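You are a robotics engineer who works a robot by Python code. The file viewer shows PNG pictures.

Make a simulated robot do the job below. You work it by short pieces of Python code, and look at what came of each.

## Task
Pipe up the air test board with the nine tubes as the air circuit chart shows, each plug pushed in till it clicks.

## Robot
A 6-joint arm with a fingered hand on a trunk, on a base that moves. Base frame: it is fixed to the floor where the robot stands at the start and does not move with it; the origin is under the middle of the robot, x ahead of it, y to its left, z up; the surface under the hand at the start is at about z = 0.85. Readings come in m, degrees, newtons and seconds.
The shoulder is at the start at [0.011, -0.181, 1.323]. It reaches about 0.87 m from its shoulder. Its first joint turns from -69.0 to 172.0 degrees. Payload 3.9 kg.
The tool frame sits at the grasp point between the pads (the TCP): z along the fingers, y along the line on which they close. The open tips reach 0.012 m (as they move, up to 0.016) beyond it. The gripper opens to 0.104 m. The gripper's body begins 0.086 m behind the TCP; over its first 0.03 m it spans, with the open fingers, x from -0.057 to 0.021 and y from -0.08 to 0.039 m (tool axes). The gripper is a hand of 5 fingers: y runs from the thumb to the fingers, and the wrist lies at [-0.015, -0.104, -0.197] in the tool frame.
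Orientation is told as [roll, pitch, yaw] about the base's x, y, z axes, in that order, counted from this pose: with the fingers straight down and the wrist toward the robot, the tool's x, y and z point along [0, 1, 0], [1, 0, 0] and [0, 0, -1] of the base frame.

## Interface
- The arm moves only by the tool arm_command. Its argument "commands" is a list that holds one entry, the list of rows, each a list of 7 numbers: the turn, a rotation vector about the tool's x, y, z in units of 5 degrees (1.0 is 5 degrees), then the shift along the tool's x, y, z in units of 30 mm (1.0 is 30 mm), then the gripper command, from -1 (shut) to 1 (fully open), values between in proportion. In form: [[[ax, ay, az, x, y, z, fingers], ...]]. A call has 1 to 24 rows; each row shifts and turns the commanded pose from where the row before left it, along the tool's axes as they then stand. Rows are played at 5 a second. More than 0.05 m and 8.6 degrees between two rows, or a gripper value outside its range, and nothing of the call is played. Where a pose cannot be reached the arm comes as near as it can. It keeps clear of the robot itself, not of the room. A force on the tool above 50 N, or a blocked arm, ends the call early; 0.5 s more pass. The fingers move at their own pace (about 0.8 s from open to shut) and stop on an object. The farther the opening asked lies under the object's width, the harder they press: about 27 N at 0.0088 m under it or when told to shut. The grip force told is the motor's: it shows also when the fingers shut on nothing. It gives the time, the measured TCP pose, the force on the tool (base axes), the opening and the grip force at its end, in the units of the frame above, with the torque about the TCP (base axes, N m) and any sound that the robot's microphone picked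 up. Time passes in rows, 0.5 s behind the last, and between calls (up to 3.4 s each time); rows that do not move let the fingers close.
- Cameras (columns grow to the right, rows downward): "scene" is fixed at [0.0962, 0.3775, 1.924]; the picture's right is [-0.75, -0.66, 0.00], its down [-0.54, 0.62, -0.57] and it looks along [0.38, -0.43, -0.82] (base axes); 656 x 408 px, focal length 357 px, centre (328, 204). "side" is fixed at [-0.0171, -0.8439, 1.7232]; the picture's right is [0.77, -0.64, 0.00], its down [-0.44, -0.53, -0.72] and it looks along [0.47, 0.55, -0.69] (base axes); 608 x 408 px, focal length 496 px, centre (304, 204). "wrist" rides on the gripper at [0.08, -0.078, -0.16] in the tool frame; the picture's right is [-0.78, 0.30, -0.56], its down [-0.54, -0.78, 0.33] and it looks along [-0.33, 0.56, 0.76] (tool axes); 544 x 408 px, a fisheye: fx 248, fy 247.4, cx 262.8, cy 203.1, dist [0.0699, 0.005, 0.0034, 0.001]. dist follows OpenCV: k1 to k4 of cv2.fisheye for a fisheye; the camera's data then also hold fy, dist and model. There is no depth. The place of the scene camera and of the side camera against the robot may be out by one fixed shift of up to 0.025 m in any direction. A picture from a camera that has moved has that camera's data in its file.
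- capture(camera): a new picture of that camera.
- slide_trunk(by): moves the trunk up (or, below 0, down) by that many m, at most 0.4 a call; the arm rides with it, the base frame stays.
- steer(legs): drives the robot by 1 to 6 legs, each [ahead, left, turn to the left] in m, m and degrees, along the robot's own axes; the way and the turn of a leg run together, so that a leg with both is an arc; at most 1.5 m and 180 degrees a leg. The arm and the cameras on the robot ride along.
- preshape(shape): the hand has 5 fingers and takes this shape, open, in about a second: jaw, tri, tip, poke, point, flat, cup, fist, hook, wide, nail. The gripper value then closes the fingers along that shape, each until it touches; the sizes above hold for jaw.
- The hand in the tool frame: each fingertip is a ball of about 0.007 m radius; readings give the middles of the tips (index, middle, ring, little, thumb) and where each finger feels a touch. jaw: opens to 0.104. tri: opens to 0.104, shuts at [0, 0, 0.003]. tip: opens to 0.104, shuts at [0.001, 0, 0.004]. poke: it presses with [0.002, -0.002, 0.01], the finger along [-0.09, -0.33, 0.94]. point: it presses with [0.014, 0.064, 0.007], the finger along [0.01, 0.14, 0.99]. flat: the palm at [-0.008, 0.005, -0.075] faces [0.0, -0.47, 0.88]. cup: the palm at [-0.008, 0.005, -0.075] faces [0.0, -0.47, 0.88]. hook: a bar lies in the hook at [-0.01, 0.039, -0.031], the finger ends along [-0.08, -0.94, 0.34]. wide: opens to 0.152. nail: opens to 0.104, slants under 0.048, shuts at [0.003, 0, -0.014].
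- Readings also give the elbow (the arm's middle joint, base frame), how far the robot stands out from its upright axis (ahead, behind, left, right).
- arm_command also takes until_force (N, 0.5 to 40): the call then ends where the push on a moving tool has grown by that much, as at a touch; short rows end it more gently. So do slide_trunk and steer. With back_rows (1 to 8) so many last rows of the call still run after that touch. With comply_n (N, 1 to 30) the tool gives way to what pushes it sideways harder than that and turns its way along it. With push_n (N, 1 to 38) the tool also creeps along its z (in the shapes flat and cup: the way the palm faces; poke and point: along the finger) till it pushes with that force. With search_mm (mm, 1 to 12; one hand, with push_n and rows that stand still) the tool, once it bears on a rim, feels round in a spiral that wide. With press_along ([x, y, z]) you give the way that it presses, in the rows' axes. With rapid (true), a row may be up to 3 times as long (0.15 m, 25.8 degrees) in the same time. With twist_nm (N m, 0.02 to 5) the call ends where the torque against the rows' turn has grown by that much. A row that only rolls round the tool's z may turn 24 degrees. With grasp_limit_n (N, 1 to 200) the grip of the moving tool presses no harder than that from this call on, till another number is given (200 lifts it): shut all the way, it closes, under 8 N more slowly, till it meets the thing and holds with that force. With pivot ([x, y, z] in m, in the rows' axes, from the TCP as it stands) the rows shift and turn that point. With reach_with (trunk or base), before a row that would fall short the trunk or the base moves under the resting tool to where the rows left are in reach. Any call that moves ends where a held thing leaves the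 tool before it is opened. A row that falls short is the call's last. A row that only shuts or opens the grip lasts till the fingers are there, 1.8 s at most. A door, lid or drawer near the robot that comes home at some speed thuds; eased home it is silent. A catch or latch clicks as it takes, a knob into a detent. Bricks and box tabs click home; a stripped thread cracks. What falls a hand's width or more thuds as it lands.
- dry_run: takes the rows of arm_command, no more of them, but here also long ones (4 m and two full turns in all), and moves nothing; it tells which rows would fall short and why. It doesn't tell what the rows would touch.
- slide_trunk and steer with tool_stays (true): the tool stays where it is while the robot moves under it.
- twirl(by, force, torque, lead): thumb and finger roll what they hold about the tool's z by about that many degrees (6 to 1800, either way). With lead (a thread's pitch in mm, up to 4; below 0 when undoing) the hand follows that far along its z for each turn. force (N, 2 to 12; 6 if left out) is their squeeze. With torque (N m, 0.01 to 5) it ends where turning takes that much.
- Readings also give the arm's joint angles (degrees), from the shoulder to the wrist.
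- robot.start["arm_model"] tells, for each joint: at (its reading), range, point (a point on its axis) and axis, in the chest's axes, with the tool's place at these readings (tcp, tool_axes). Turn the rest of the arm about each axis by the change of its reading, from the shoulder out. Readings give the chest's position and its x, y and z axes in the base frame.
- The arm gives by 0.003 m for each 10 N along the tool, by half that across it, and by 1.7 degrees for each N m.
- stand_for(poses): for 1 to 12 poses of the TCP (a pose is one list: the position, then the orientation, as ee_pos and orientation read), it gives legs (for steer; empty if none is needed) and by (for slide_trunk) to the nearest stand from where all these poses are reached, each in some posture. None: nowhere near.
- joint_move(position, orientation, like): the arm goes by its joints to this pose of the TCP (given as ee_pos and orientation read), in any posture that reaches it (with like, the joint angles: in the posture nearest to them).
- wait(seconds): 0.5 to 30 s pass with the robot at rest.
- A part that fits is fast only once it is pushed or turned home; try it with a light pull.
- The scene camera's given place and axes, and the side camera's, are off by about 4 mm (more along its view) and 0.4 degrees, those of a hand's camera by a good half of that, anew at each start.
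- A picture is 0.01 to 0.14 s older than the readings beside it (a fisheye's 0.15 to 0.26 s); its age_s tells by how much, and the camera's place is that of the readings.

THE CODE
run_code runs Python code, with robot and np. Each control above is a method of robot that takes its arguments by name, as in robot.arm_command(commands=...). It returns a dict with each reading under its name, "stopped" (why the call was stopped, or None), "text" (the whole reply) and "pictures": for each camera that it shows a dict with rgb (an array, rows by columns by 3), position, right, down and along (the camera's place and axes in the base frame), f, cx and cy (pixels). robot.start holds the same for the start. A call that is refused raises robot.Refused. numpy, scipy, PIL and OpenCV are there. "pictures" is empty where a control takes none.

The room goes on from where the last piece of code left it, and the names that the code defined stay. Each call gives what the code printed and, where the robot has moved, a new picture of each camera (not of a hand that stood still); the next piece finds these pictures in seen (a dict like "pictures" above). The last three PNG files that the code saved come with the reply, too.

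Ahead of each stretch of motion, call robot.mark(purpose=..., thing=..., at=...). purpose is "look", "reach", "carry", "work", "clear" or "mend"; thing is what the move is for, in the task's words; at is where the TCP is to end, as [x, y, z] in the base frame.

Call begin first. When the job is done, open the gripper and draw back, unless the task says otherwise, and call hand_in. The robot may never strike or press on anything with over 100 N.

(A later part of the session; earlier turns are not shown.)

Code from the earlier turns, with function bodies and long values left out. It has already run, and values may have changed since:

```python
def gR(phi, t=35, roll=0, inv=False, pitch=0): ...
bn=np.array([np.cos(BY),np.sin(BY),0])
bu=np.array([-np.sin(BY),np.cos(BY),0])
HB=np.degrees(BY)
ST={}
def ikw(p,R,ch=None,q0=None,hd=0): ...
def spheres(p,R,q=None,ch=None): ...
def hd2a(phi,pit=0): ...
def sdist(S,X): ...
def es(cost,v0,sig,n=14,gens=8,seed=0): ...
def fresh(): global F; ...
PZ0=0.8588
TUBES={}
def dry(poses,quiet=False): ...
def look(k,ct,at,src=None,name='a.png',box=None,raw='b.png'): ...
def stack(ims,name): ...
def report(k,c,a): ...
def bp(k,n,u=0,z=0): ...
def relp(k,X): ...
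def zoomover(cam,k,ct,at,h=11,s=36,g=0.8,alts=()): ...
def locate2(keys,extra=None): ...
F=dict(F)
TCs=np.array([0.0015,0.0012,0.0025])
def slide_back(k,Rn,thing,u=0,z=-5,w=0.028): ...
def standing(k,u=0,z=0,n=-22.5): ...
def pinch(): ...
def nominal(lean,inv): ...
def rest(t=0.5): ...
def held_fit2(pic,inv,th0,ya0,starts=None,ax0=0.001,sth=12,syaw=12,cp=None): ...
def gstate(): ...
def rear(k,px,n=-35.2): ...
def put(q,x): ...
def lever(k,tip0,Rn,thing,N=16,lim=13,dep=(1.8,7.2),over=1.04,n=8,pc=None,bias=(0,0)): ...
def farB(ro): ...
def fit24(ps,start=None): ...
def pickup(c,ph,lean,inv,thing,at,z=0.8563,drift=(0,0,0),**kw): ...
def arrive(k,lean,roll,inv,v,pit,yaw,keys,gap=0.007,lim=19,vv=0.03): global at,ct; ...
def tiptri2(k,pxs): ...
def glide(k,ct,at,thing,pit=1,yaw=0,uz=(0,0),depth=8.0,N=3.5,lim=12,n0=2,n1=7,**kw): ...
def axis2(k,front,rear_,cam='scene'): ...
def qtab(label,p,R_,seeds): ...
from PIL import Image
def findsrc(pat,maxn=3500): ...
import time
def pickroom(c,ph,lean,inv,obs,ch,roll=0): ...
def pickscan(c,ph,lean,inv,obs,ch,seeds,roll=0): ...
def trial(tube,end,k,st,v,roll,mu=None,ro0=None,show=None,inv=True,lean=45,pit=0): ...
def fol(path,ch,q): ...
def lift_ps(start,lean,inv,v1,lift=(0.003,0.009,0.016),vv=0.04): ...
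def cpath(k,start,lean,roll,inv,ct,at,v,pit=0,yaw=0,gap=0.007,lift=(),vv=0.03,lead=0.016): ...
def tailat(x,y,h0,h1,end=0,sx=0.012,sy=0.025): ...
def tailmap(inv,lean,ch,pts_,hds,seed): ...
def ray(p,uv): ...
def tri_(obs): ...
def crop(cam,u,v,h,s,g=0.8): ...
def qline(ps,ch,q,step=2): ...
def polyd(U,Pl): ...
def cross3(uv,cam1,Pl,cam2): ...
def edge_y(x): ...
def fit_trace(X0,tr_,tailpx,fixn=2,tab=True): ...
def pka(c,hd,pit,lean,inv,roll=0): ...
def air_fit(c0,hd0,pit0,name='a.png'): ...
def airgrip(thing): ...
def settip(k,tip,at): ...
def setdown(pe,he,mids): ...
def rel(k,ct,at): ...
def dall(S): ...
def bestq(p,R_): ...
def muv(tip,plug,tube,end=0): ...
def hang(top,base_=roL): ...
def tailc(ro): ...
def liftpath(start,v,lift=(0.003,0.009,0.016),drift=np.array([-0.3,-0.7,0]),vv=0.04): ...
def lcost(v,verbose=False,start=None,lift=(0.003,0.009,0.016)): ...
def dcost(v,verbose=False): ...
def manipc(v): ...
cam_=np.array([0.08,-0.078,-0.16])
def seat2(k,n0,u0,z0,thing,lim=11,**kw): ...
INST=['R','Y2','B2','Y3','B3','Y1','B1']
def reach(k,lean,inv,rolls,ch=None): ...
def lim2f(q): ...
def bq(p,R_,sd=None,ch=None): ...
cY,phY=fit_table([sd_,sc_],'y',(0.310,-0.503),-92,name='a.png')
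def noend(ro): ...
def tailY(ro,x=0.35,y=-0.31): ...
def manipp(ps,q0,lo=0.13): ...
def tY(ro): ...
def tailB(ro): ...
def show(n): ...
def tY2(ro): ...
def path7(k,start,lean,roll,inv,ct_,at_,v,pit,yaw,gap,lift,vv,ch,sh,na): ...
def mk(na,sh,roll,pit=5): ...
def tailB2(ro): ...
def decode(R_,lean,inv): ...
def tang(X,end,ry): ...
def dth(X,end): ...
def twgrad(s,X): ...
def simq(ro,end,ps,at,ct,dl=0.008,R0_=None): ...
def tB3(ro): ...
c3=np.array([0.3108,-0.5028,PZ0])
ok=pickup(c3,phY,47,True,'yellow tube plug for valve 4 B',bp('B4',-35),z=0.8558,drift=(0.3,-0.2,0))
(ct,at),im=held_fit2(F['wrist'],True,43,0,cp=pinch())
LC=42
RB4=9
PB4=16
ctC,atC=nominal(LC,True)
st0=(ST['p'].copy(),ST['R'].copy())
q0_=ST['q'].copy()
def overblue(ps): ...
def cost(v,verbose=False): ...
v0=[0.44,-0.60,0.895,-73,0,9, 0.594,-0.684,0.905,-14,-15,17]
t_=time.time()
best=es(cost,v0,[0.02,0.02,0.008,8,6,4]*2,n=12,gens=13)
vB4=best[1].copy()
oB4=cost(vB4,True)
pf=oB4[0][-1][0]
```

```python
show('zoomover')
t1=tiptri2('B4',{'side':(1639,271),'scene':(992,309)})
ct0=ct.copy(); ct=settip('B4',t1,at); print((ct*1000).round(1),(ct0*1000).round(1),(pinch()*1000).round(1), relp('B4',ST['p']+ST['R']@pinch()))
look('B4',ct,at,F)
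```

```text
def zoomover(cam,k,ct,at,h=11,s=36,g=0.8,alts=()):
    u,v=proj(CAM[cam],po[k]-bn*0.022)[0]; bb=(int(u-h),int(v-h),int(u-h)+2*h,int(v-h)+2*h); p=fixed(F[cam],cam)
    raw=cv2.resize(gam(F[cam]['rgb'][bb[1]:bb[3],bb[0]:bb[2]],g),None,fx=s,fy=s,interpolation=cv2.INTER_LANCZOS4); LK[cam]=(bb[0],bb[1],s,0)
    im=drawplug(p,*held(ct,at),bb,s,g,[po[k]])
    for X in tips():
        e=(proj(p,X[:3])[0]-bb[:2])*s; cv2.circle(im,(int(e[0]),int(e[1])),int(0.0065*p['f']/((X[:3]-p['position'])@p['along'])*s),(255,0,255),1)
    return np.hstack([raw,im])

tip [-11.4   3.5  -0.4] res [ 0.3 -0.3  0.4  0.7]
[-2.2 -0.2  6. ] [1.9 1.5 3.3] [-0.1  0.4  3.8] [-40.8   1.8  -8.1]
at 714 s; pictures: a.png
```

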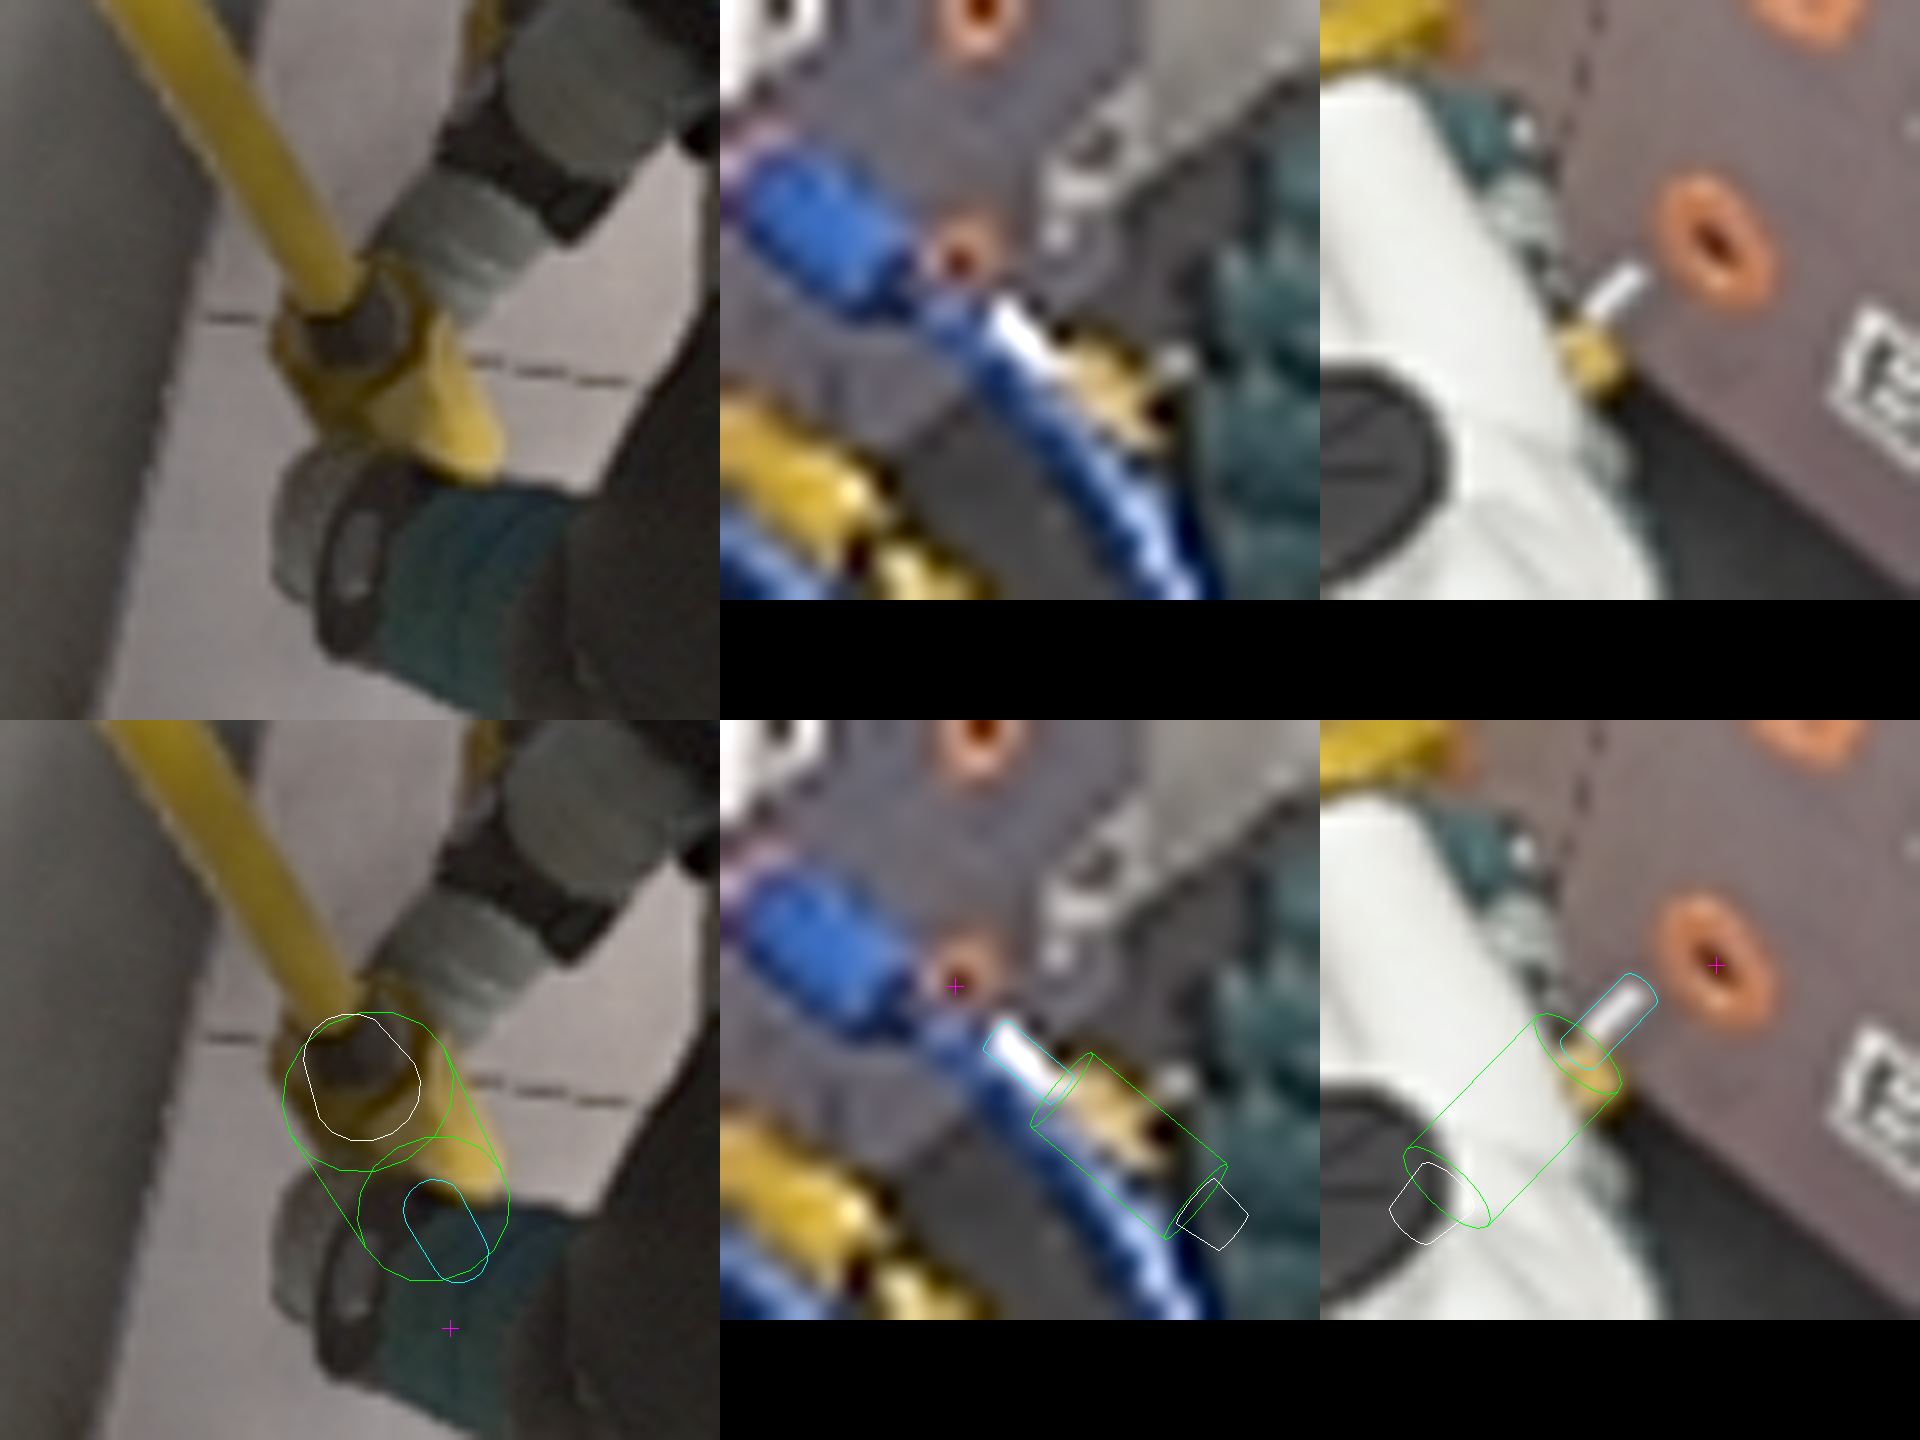

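```python
at=ST['R'].T@hd2a(HB+2.5,14.7); ct=settip('B4',(-12.0,3.9,-1.1),at); print((ct*1000).round(1))
r=glide('B4',ct,at,'yellow plug into valve 4 B',pit=8,depth=3.5,N=3,lim=14,n0=3,n1=4); gstate()
rest(); fresh(); report('B4',ct,at); look('B4',ct,at,F); print(ST['r']['wrist_force'])
```

```text
[-1.2  1.3  5.8]
rows 7 ikerr 0.0000 limit margin 46 maxdq 3 board 0.027 table 0.063 min j4 64 min|j6| 66 end [39, 38, 64, 87, -69, -119]
t 716.7 p [0.6408, -0.5238, 0.9296] o [-51.8, -8.9, 85.6] F [-2.0, 0.6, -0.3] w 0.0124 9.2 q [38, 38, 66, 87, -69, -119] | touch: [[0.0014, 0.0082, 0.0037], -, -, -, [-0.0011, -0.0066, 0.0033]] / joints allow a turn about the tool's z of: [70.0, -70.0] / stops so far: 1, the hardest at 84 N / stopped in row 7: the force on the tool changed by as much as was asked; the commanded pose now lies on the row's line, as far along as the tool got
   off goal mm [-0.8  0.4  0.9] deg [ 0.1 -0.4  0.3]
t 716.7 w 12.4 g 9.2 tips 25.1 [ 1.  13.5  4.5] [  0.1 -11.6   3.2] [[0.0014, 0.0082, 0.0037], -, -, -, [-0.0011, -0.0066, 0.0033]]
tip (n,u,z) mm [2.5 0.5 1.2] pitch 8.4 yaw 0.3
[-2.1, 1.3, -0.6]
at 717 s; pictures: scene, wrist, side, a.png
```

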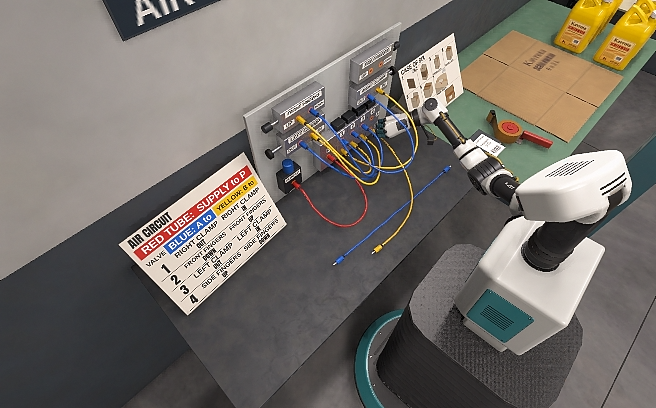

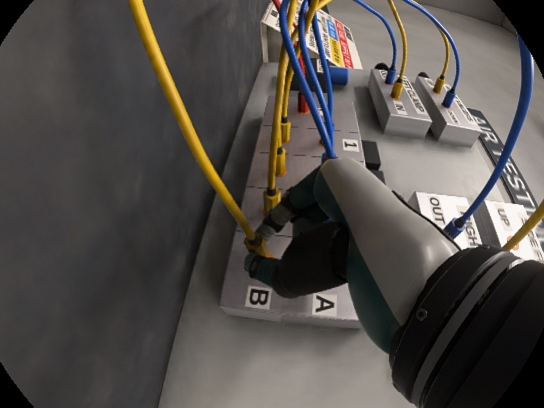

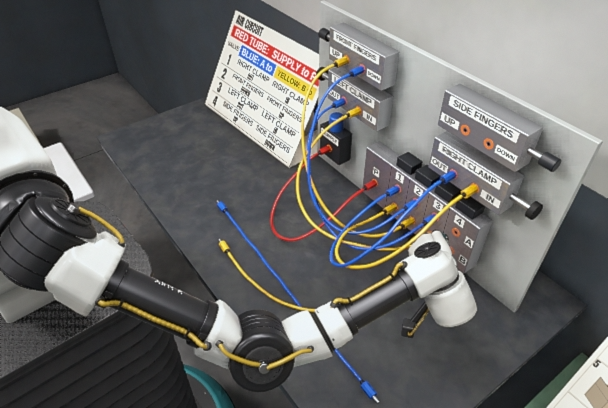

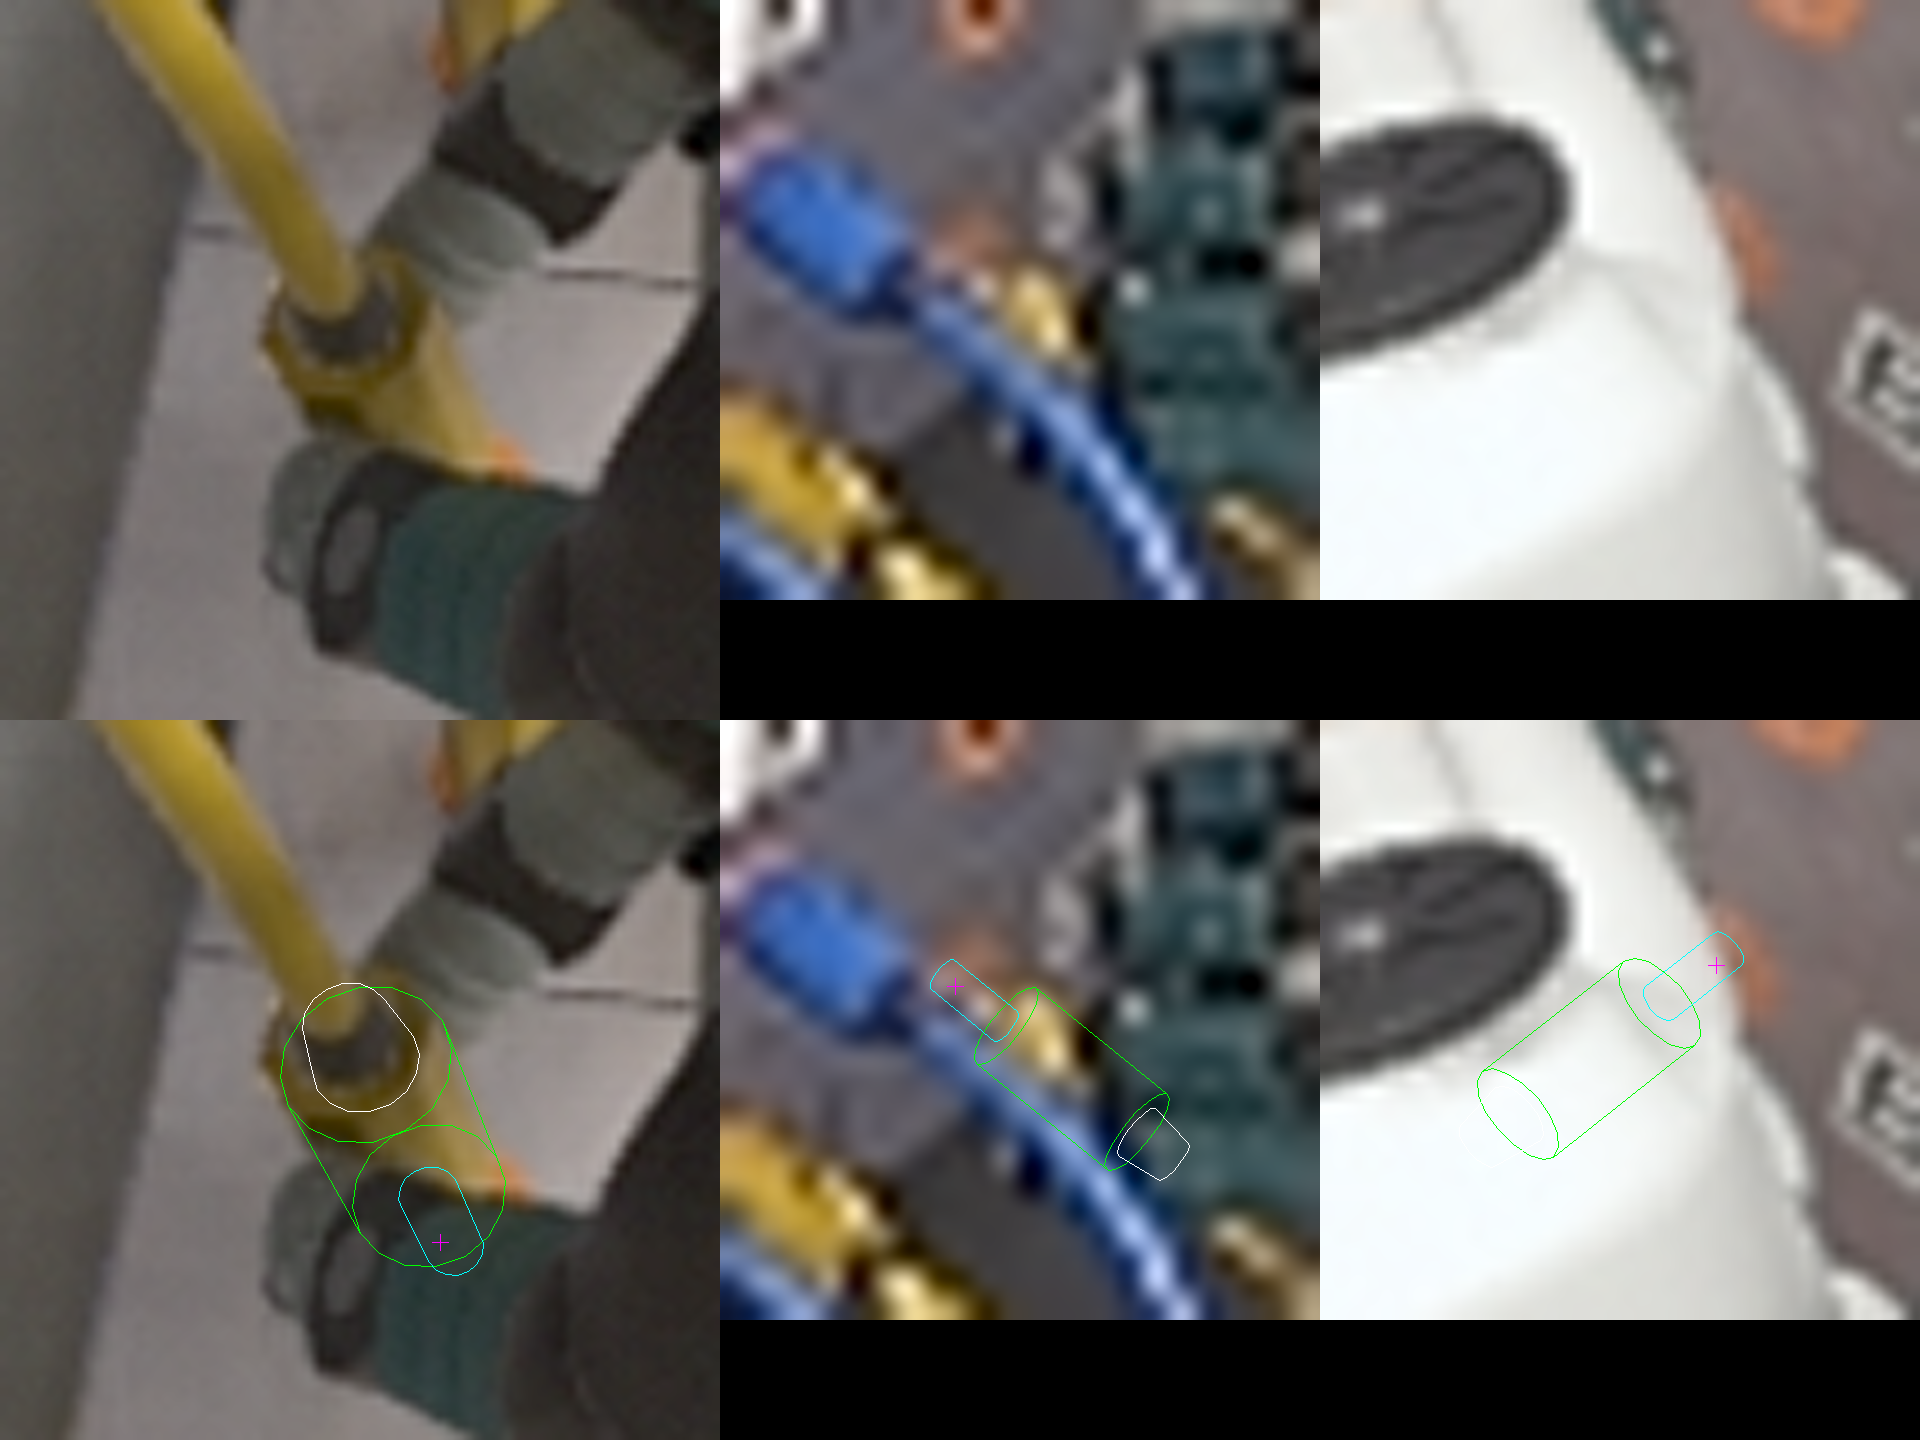

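```python
(c3,a3),im=held_fit2(F['wrist'],True,43,0,cp=pinch()); stack([im],'b.png'); report('B4',c3,a3)
rv=(c3-cam_)/np.linalg.norm(c3-cam_); c4=c3+rv*0.003; report('B4',c4,a3); print(c4*1000, relp('B4',ST['p']+ST['R']@pinch()))
Image.fromarray(zoomover('scene','B4',ct,at,h=11,s=36)).save('a.png'); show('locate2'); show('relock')
```

```text
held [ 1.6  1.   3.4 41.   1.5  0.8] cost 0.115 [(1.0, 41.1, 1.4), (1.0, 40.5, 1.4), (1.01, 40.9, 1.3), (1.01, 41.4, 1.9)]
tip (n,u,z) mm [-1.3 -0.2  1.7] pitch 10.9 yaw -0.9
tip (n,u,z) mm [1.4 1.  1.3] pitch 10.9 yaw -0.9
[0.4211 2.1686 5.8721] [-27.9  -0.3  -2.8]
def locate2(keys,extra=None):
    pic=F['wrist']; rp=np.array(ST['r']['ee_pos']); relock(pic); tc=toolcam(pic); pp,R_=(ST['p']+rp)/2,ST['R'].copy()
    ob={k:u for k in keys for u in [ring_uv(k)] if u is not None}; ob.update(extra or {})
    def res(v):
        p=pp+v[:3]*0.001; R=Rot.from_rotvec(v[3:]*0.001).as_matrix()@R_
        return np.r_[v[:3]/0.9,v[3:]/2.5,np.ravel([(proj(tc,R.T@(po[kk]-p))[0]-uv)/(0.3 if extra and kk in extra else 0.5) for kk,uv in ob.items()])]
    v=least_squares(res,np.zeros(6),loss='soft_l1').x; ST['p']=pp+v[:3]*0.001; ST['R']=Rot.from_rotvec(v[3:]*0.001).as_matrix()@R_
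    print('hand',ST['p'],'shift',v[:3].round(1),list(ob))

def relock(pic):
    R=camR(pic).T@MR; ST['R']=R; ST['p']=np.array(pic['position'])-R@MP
at 717 s; pictures: b.png, a.png
```

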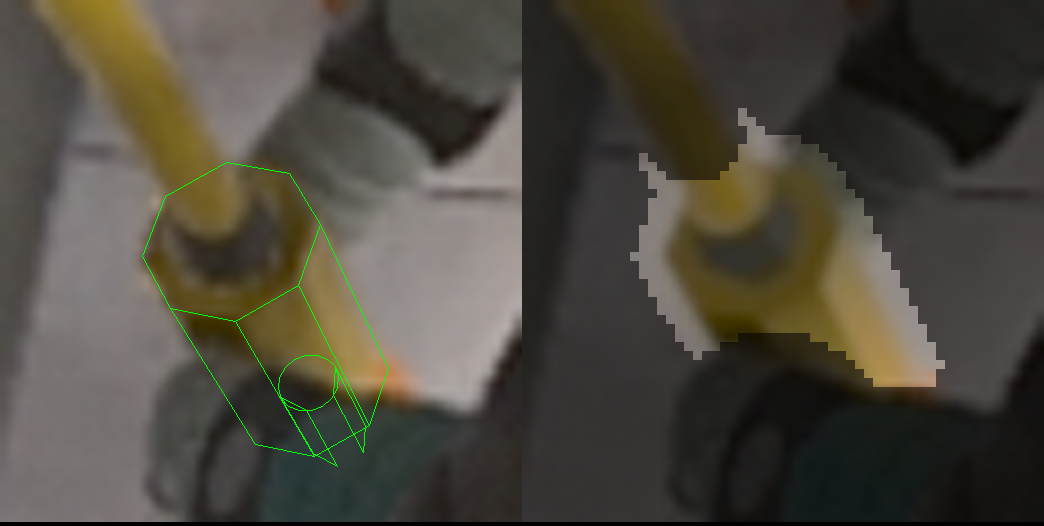

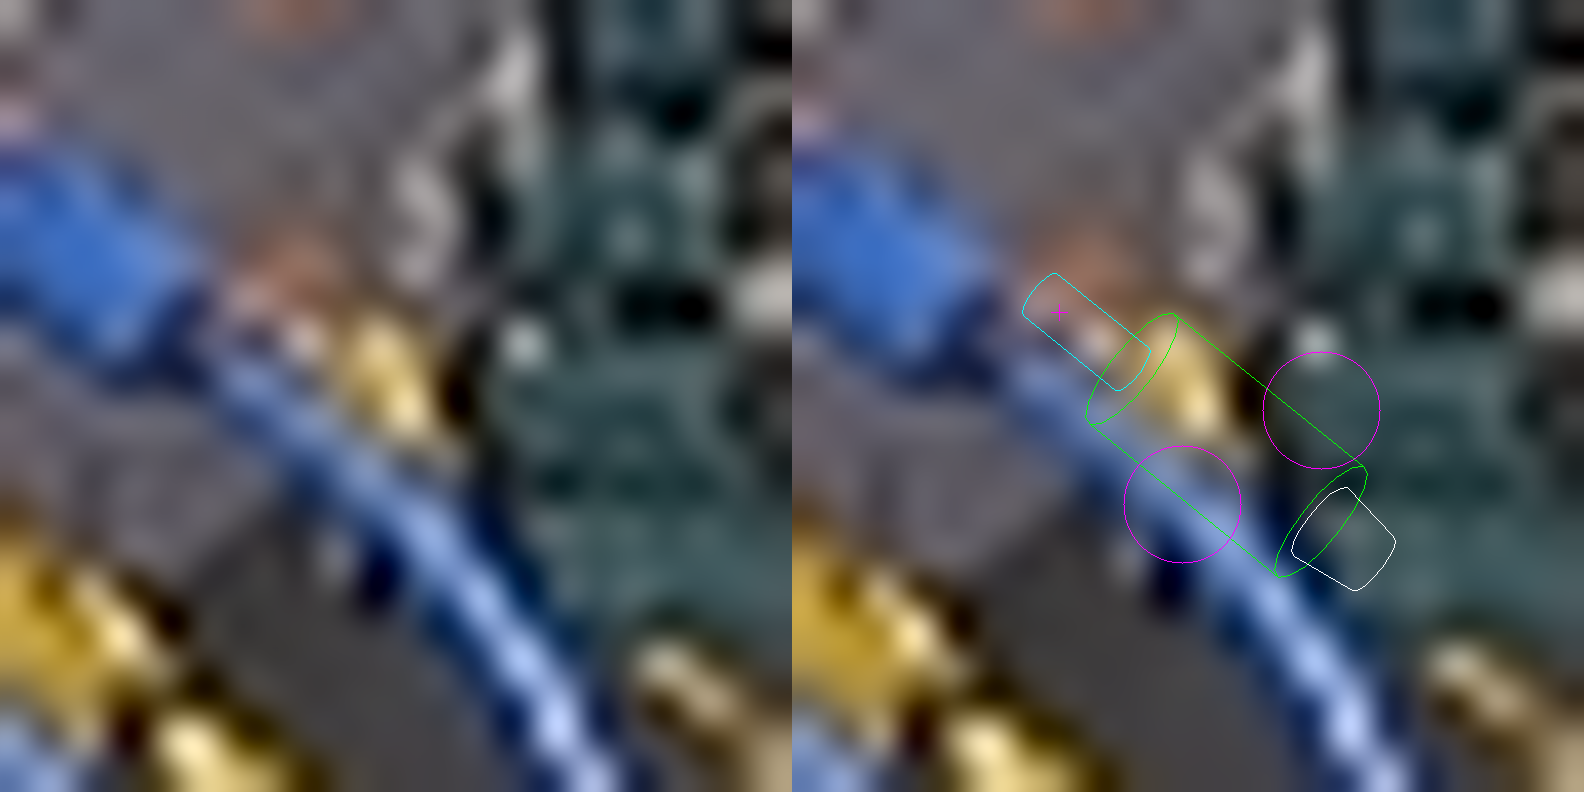

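```python
Rn=gR(HB,42,9,True)
r=lever('B4',(2,0.2,1.0),Rn,'yellow plug into valve 4 B',N=6,lim=12,dep=(2.2,7.3),over=1.05,n=6,pc=pinch(),bias=(0,0))
rest(); fresh(); print(ST['r']['wrist_force'],relp('B4',ST['p']+ST['R']@pinch()))
(c3,a3),im=held_fit2(F['wrist'],True,42,0,cp=pinch()); stack([im],'b.png'); rv=(c3-cam_)/np.linalg.norm(c3-cam_); c4=c3+rv*0.003; report('B4',c4,a3); look('B4',c4,a3,F)
```

```text
L 30.1 tilt 7.4
rows 6 ikerr 0.0000 limit margin 35 maxdq 3 board 0.012 table 0.080 min j4 52 min|j6| 71 end [51, 34, 52, 79, -80, -117]
rows 6 err 0.0000 margin 35 maxdq 3 board 0.012 table 0.080 plugs 0.021 j2 34 j4 52 end [51, 34, 52, 79, -80, -117] {}
True [[-27.7, -0.3, -2.4], [-26.8, -0.2, -1.9], [-25.8, -0.1, -1.3], [-24.8, -0.1, -0.7], [-23.8, -0.0, -0.1], [-22.8, 0.0, 0.2]]
t 719.0 p [0.6464, -0.5256, 0.9318] o [-41.6, -9.0, 86.1] F [-4.0, 0.8, 0.6] w 0.0127 11.8 q [50, 34, 53, 78, -80, -115] | touch: [[0.0005, 0.0078, 0.0027], -, -, -, [0.0014, -0.0066, 0.0028]] / joints allow a turn about the tool's z of: [270.0, -60.0] / stops so far: 1, the hardest at 84 N
   off goal mm [ 0.3 -1.7 -1.2] deg [ 0.   0.4 -0.2]
t 719.0 w 12.7 g 11.8 tips 24.8 [ 1.  12.4  2.7] [  0.6 -12.4   3.5] [[0.0005, 0.0078, 0.0027], -, -, -, [0.0014, -0.0066, 0.0028]]
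[-4.1, -0.4, 1.0] [-22.6  -2.2  -1. ]
held [ 2.8  0.9  2.6 39.2  3.1 -0.6] cost 0.127 [(1.0, 39.5, 3.1), (1.0, 38.9, 2.9), (1.01, 39.3, 3.2), (1.62, 45.5, 10.6)]
tip (n,u,z) mm [ 5.6  1.3 -1.4] pitch 2.6 yaw 2.4
at 720 s; pictures: scene, wrist, side, b.png, a.png
```

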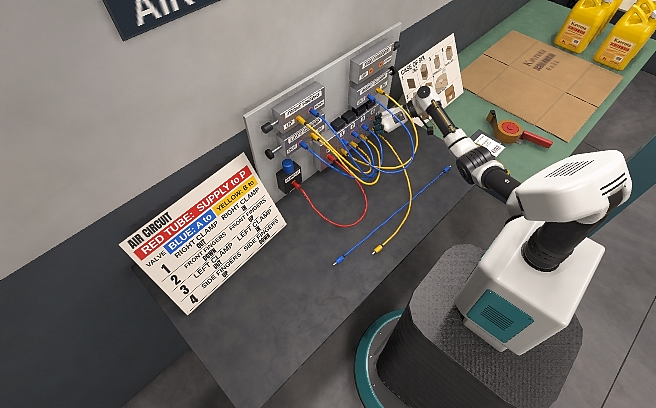

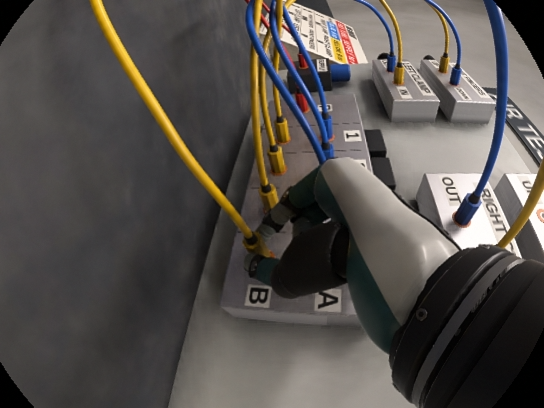

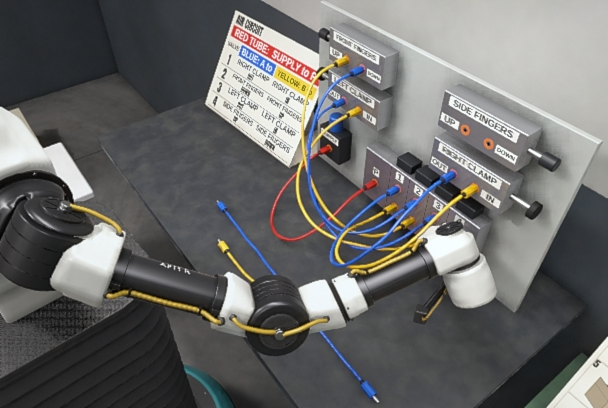

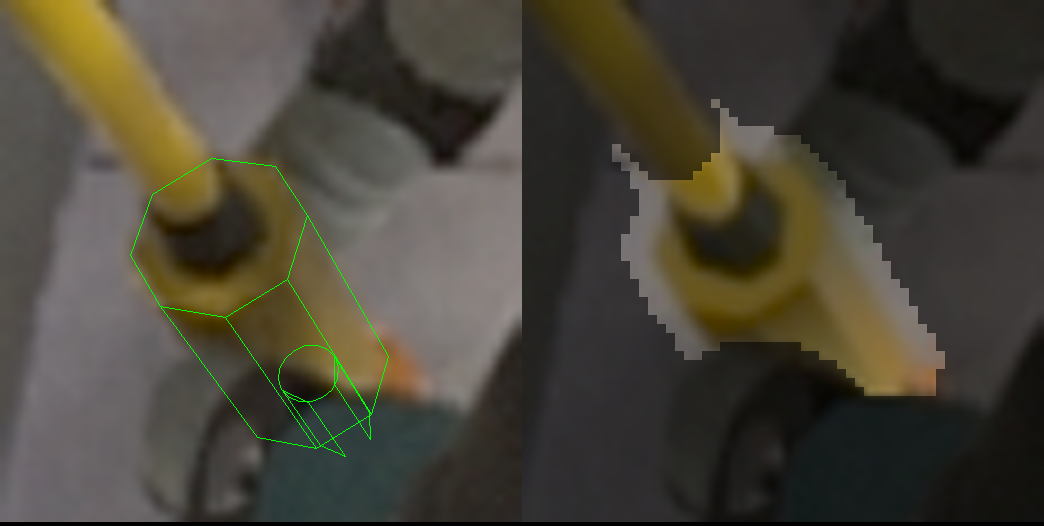

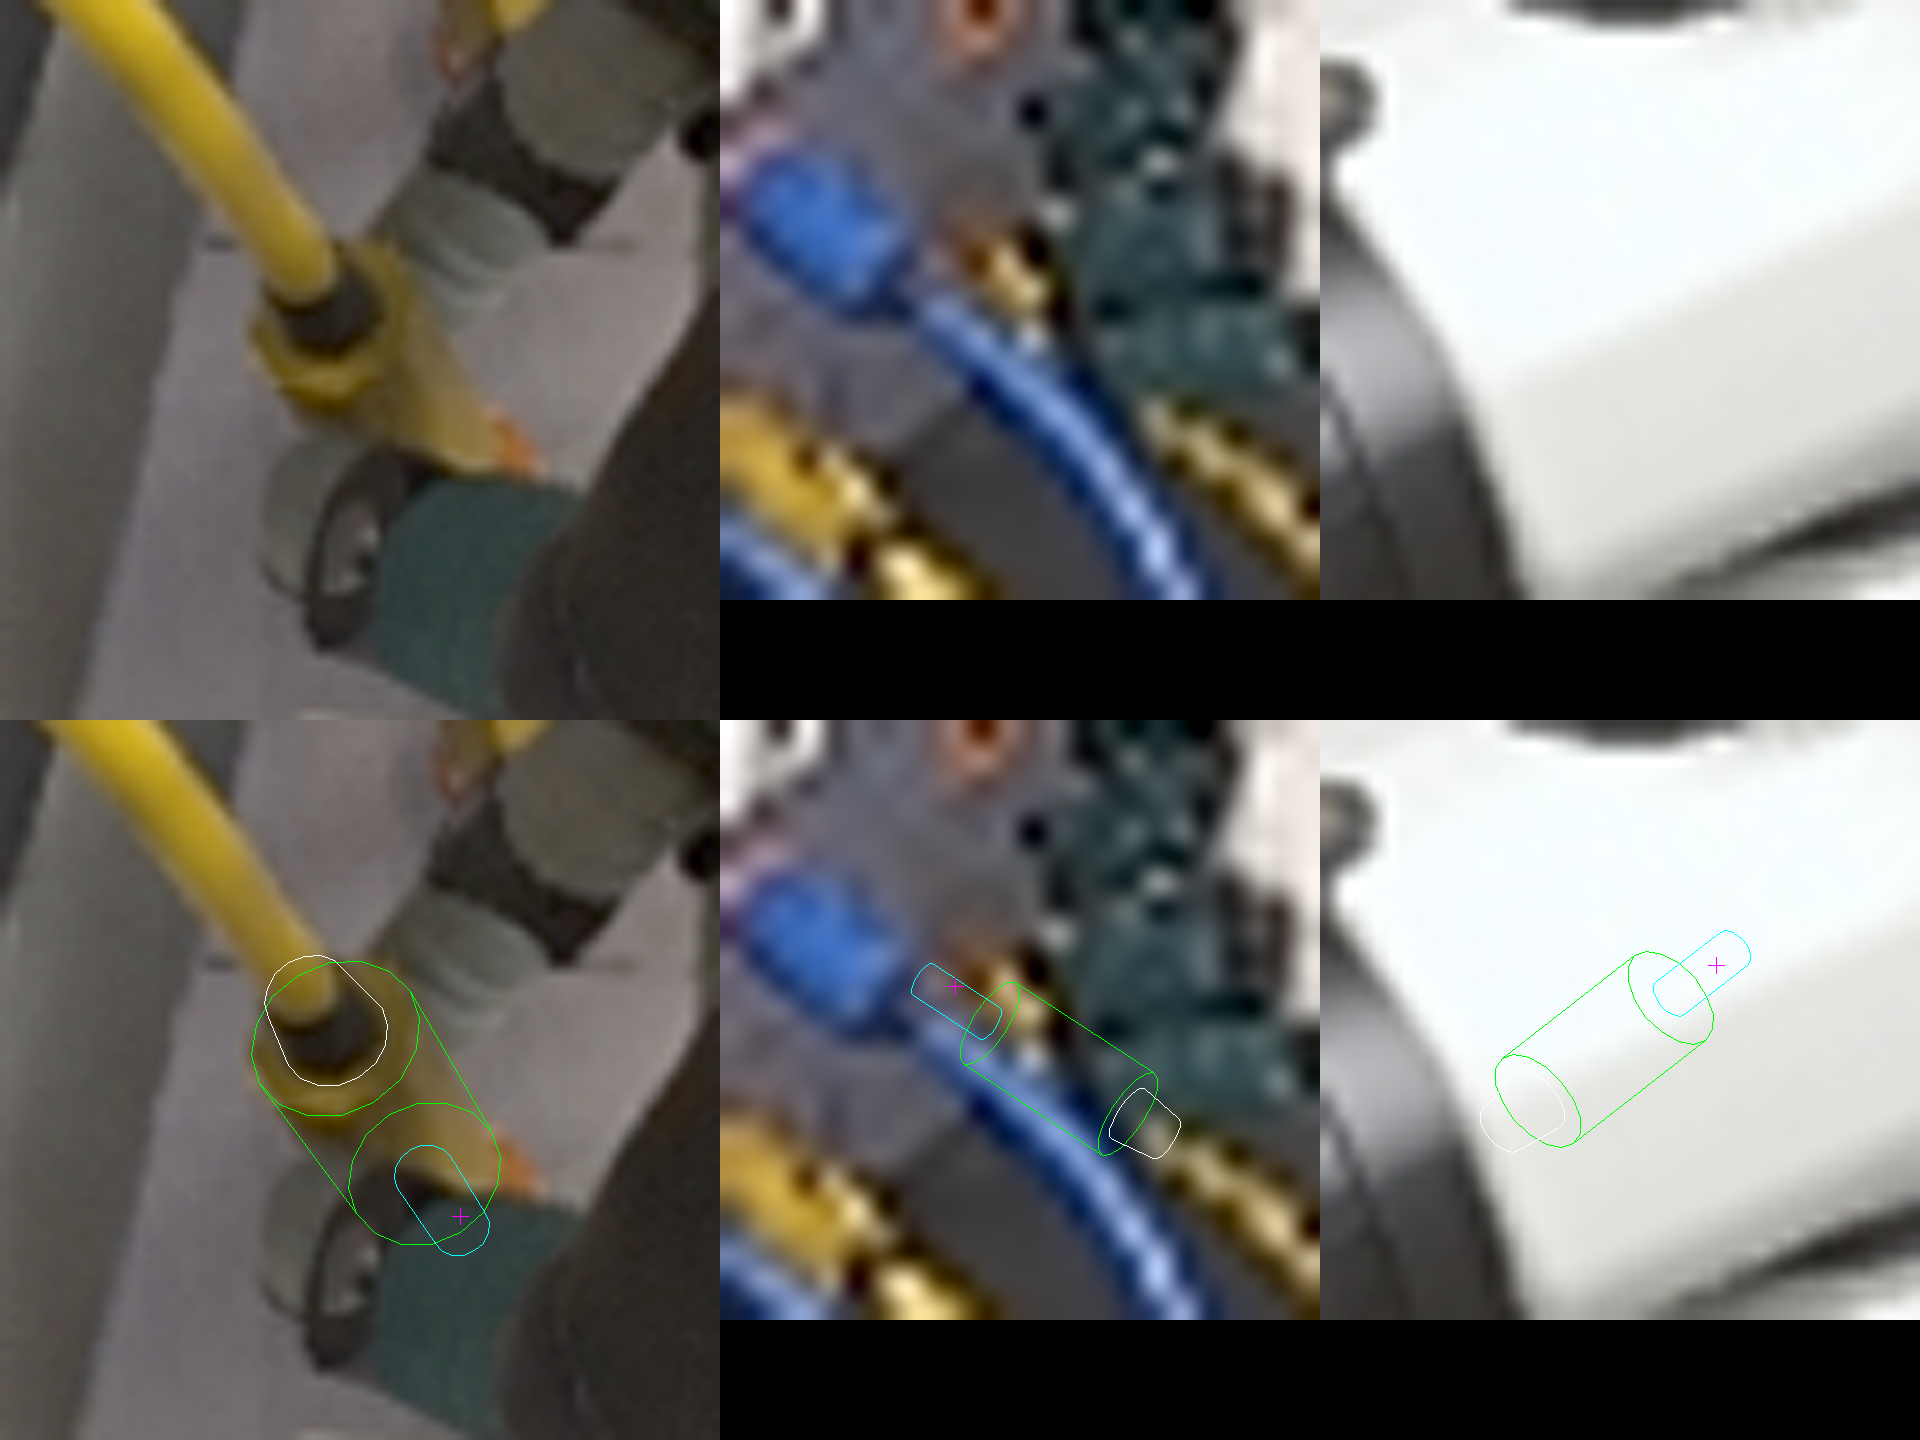

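```python
r=slide_back('B4',gR(HB,42,9,True),'yellow plug into valve 4 B',u=-0.5,z=-3,w=0.026)
rest(); fresh(); locate2(['B4','A4']); look('B4',*standing('B4',-0.5,-2),F); gstate()
```

```text
rows 5 ikerr 0.0000 limit margin 34 maxdq 5 board 0.010 table 0.082 min j4 50 min|j6| 79 end [43, 37, 62, 83, -79, -112]
t 721.5 p [0.622, -0.5222, 0.9309] o [-42.2, -8.9, 86.5] F [-0.1, 0.2, -0.3] w 0.0285 0.1 q [42, 38, 65, 83, -79, -111] | joints allow a turn about the tool's z of: [260.0, -70.0] / stops so far: 1, the hardest at 84 N
   off goal mm [-2.1  1.5  1.2] deg [-0.1 -0.2  0.1]
hand [ 0.622  -0.5227  0.9313] shift [0. 0. 0.] []
t 722.0 w 28.5 g 0.1 tips 41.6 [-0.6 19.8  2.9] [ -1.  -21.8   2.5] None
at 722 s; pictures: scene, wrist, side, a.png
```

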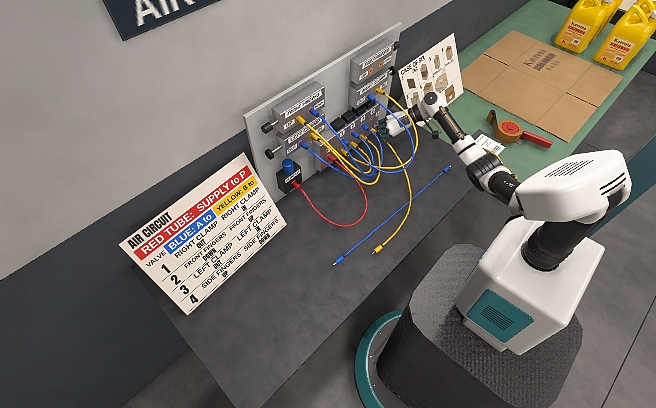

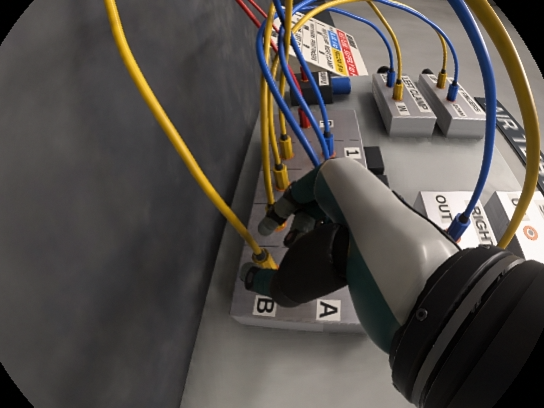

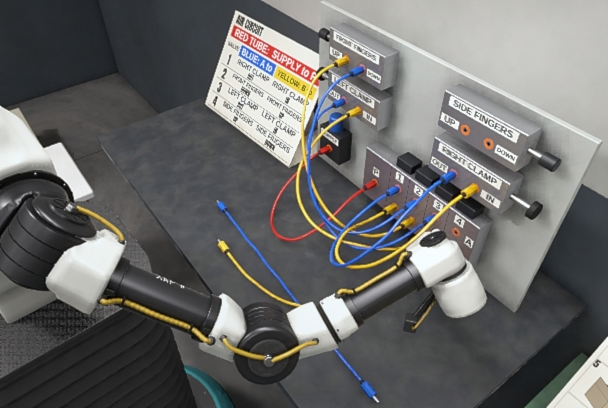

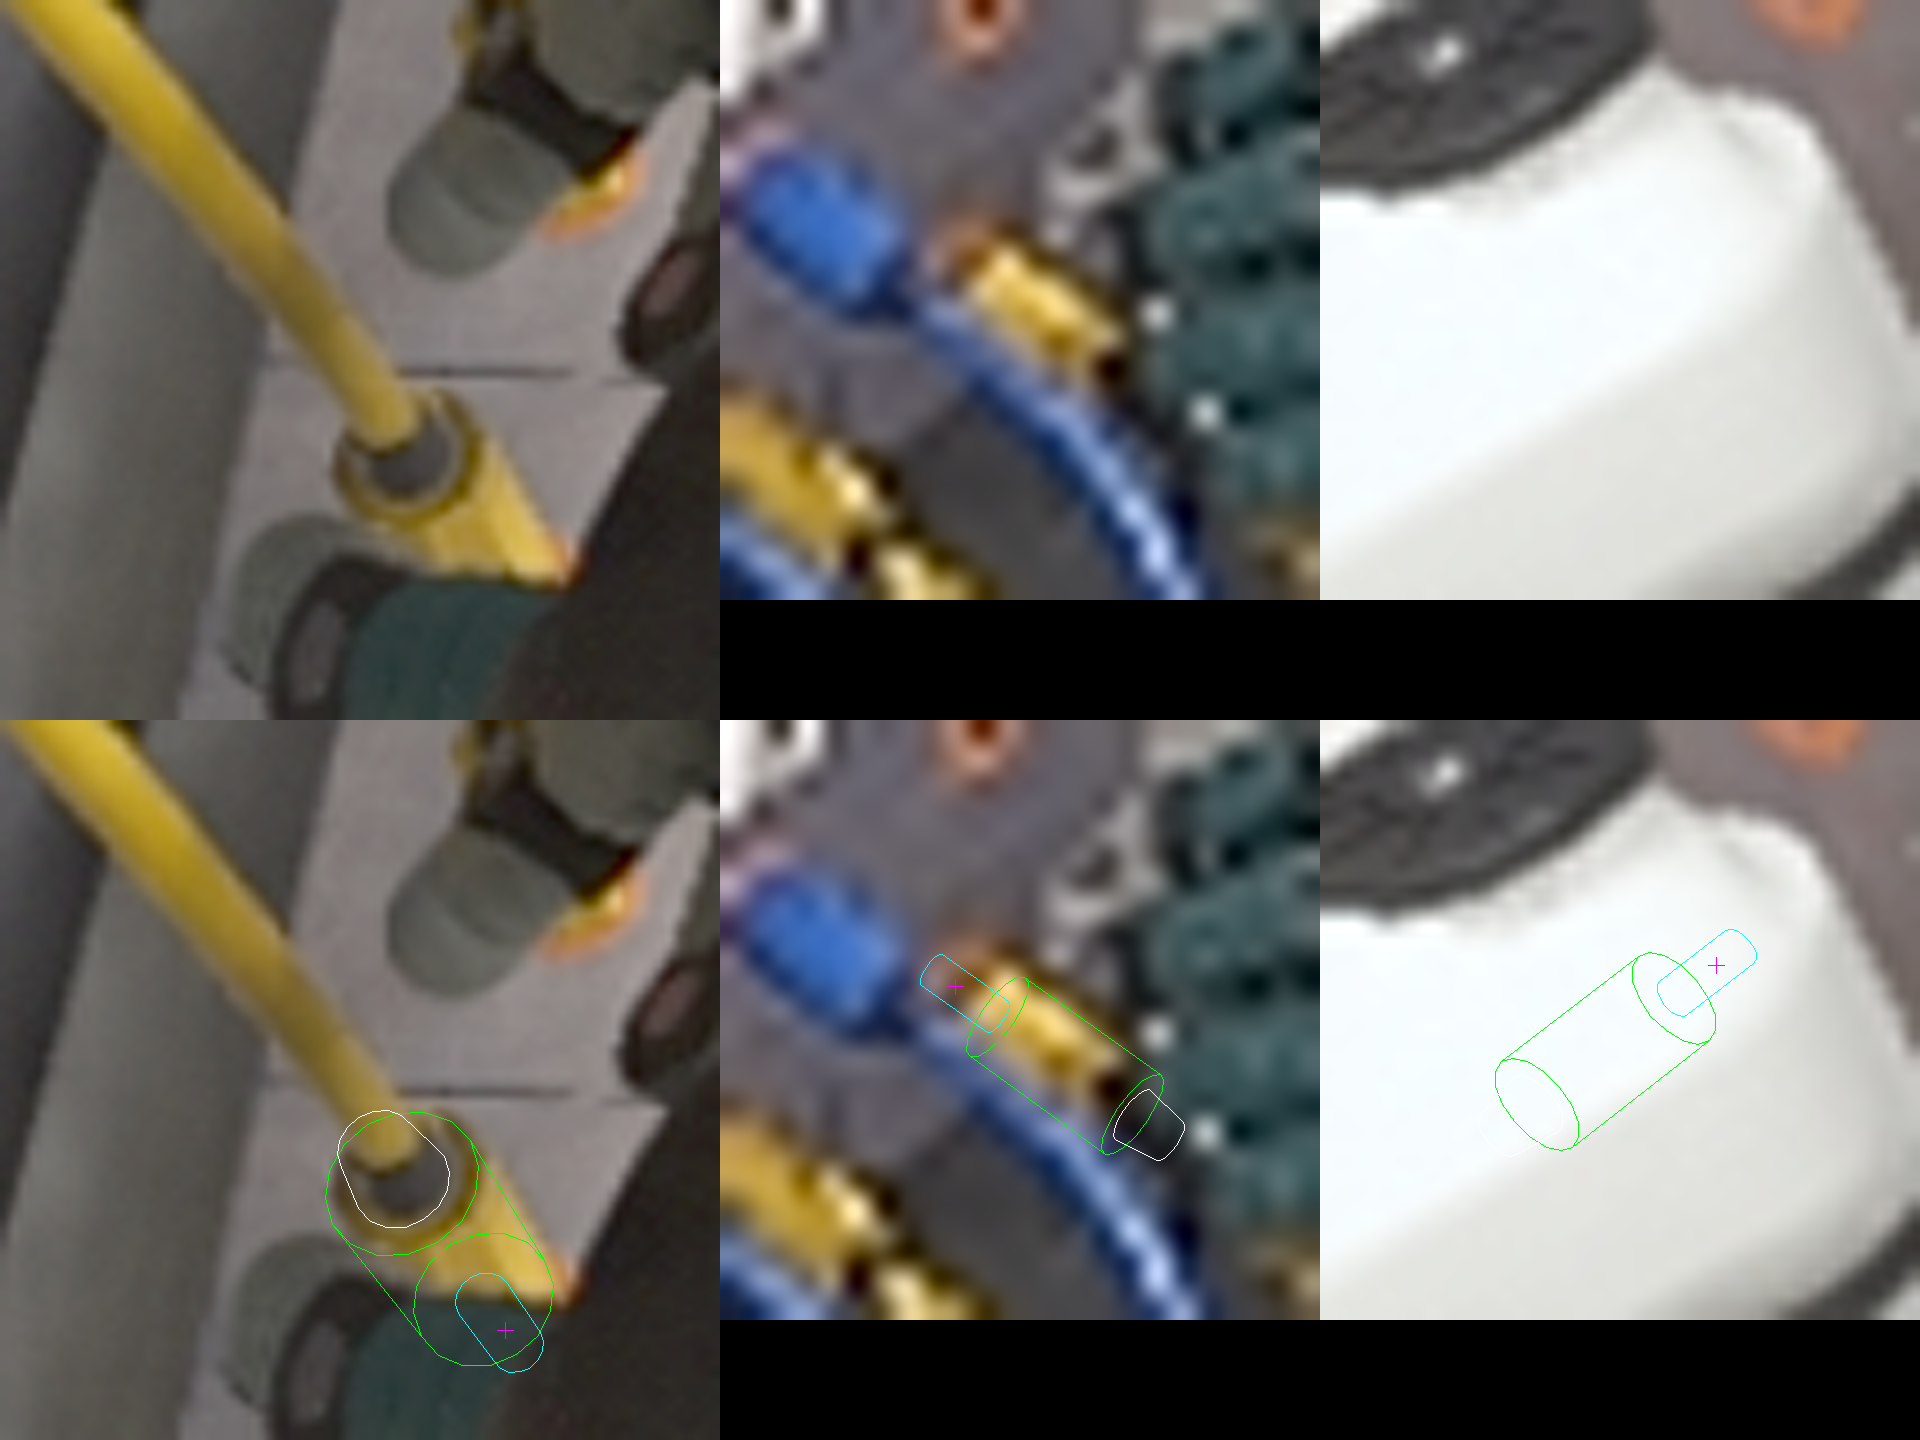

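```python
u0,z0=rear('B4',(407,459)); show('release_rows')
R_=ST['R']
for out,back,side in ((0.03,0.012,0),(0.022,0.008,0),(0.025,0.01,-0.005)):
    p=bp('B4',-33)-R_@TCs-R_[:,2]*out-bn*back+bu*side; q,e=ikw(p,R_,ST['ch'],ST['q']); S=spheres(p,R_,q,ST['ch']); print(out,back,{n:int(sdist(S,TUBES[n].X)*1000) for n in INST if sdist(S,TUBES[n].X)<0.04})
```

```text
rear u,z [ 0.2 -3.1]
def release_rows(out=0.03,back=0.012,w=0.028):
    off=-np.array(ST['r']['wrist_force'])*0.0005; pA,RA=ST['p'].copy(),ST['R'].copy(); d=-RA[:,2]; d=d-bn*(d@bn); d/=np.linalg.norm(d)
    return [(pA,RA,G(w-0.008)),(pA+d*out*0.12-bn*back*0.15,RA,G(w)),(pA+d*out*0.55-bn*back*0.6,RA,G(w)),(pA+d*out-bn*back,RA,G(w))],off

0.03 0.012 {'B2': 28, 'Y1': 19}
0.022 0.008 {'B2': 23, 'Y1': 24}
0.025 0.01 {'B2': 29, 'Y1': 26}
at 722 s; pictures: none, as the robot has not moved
```

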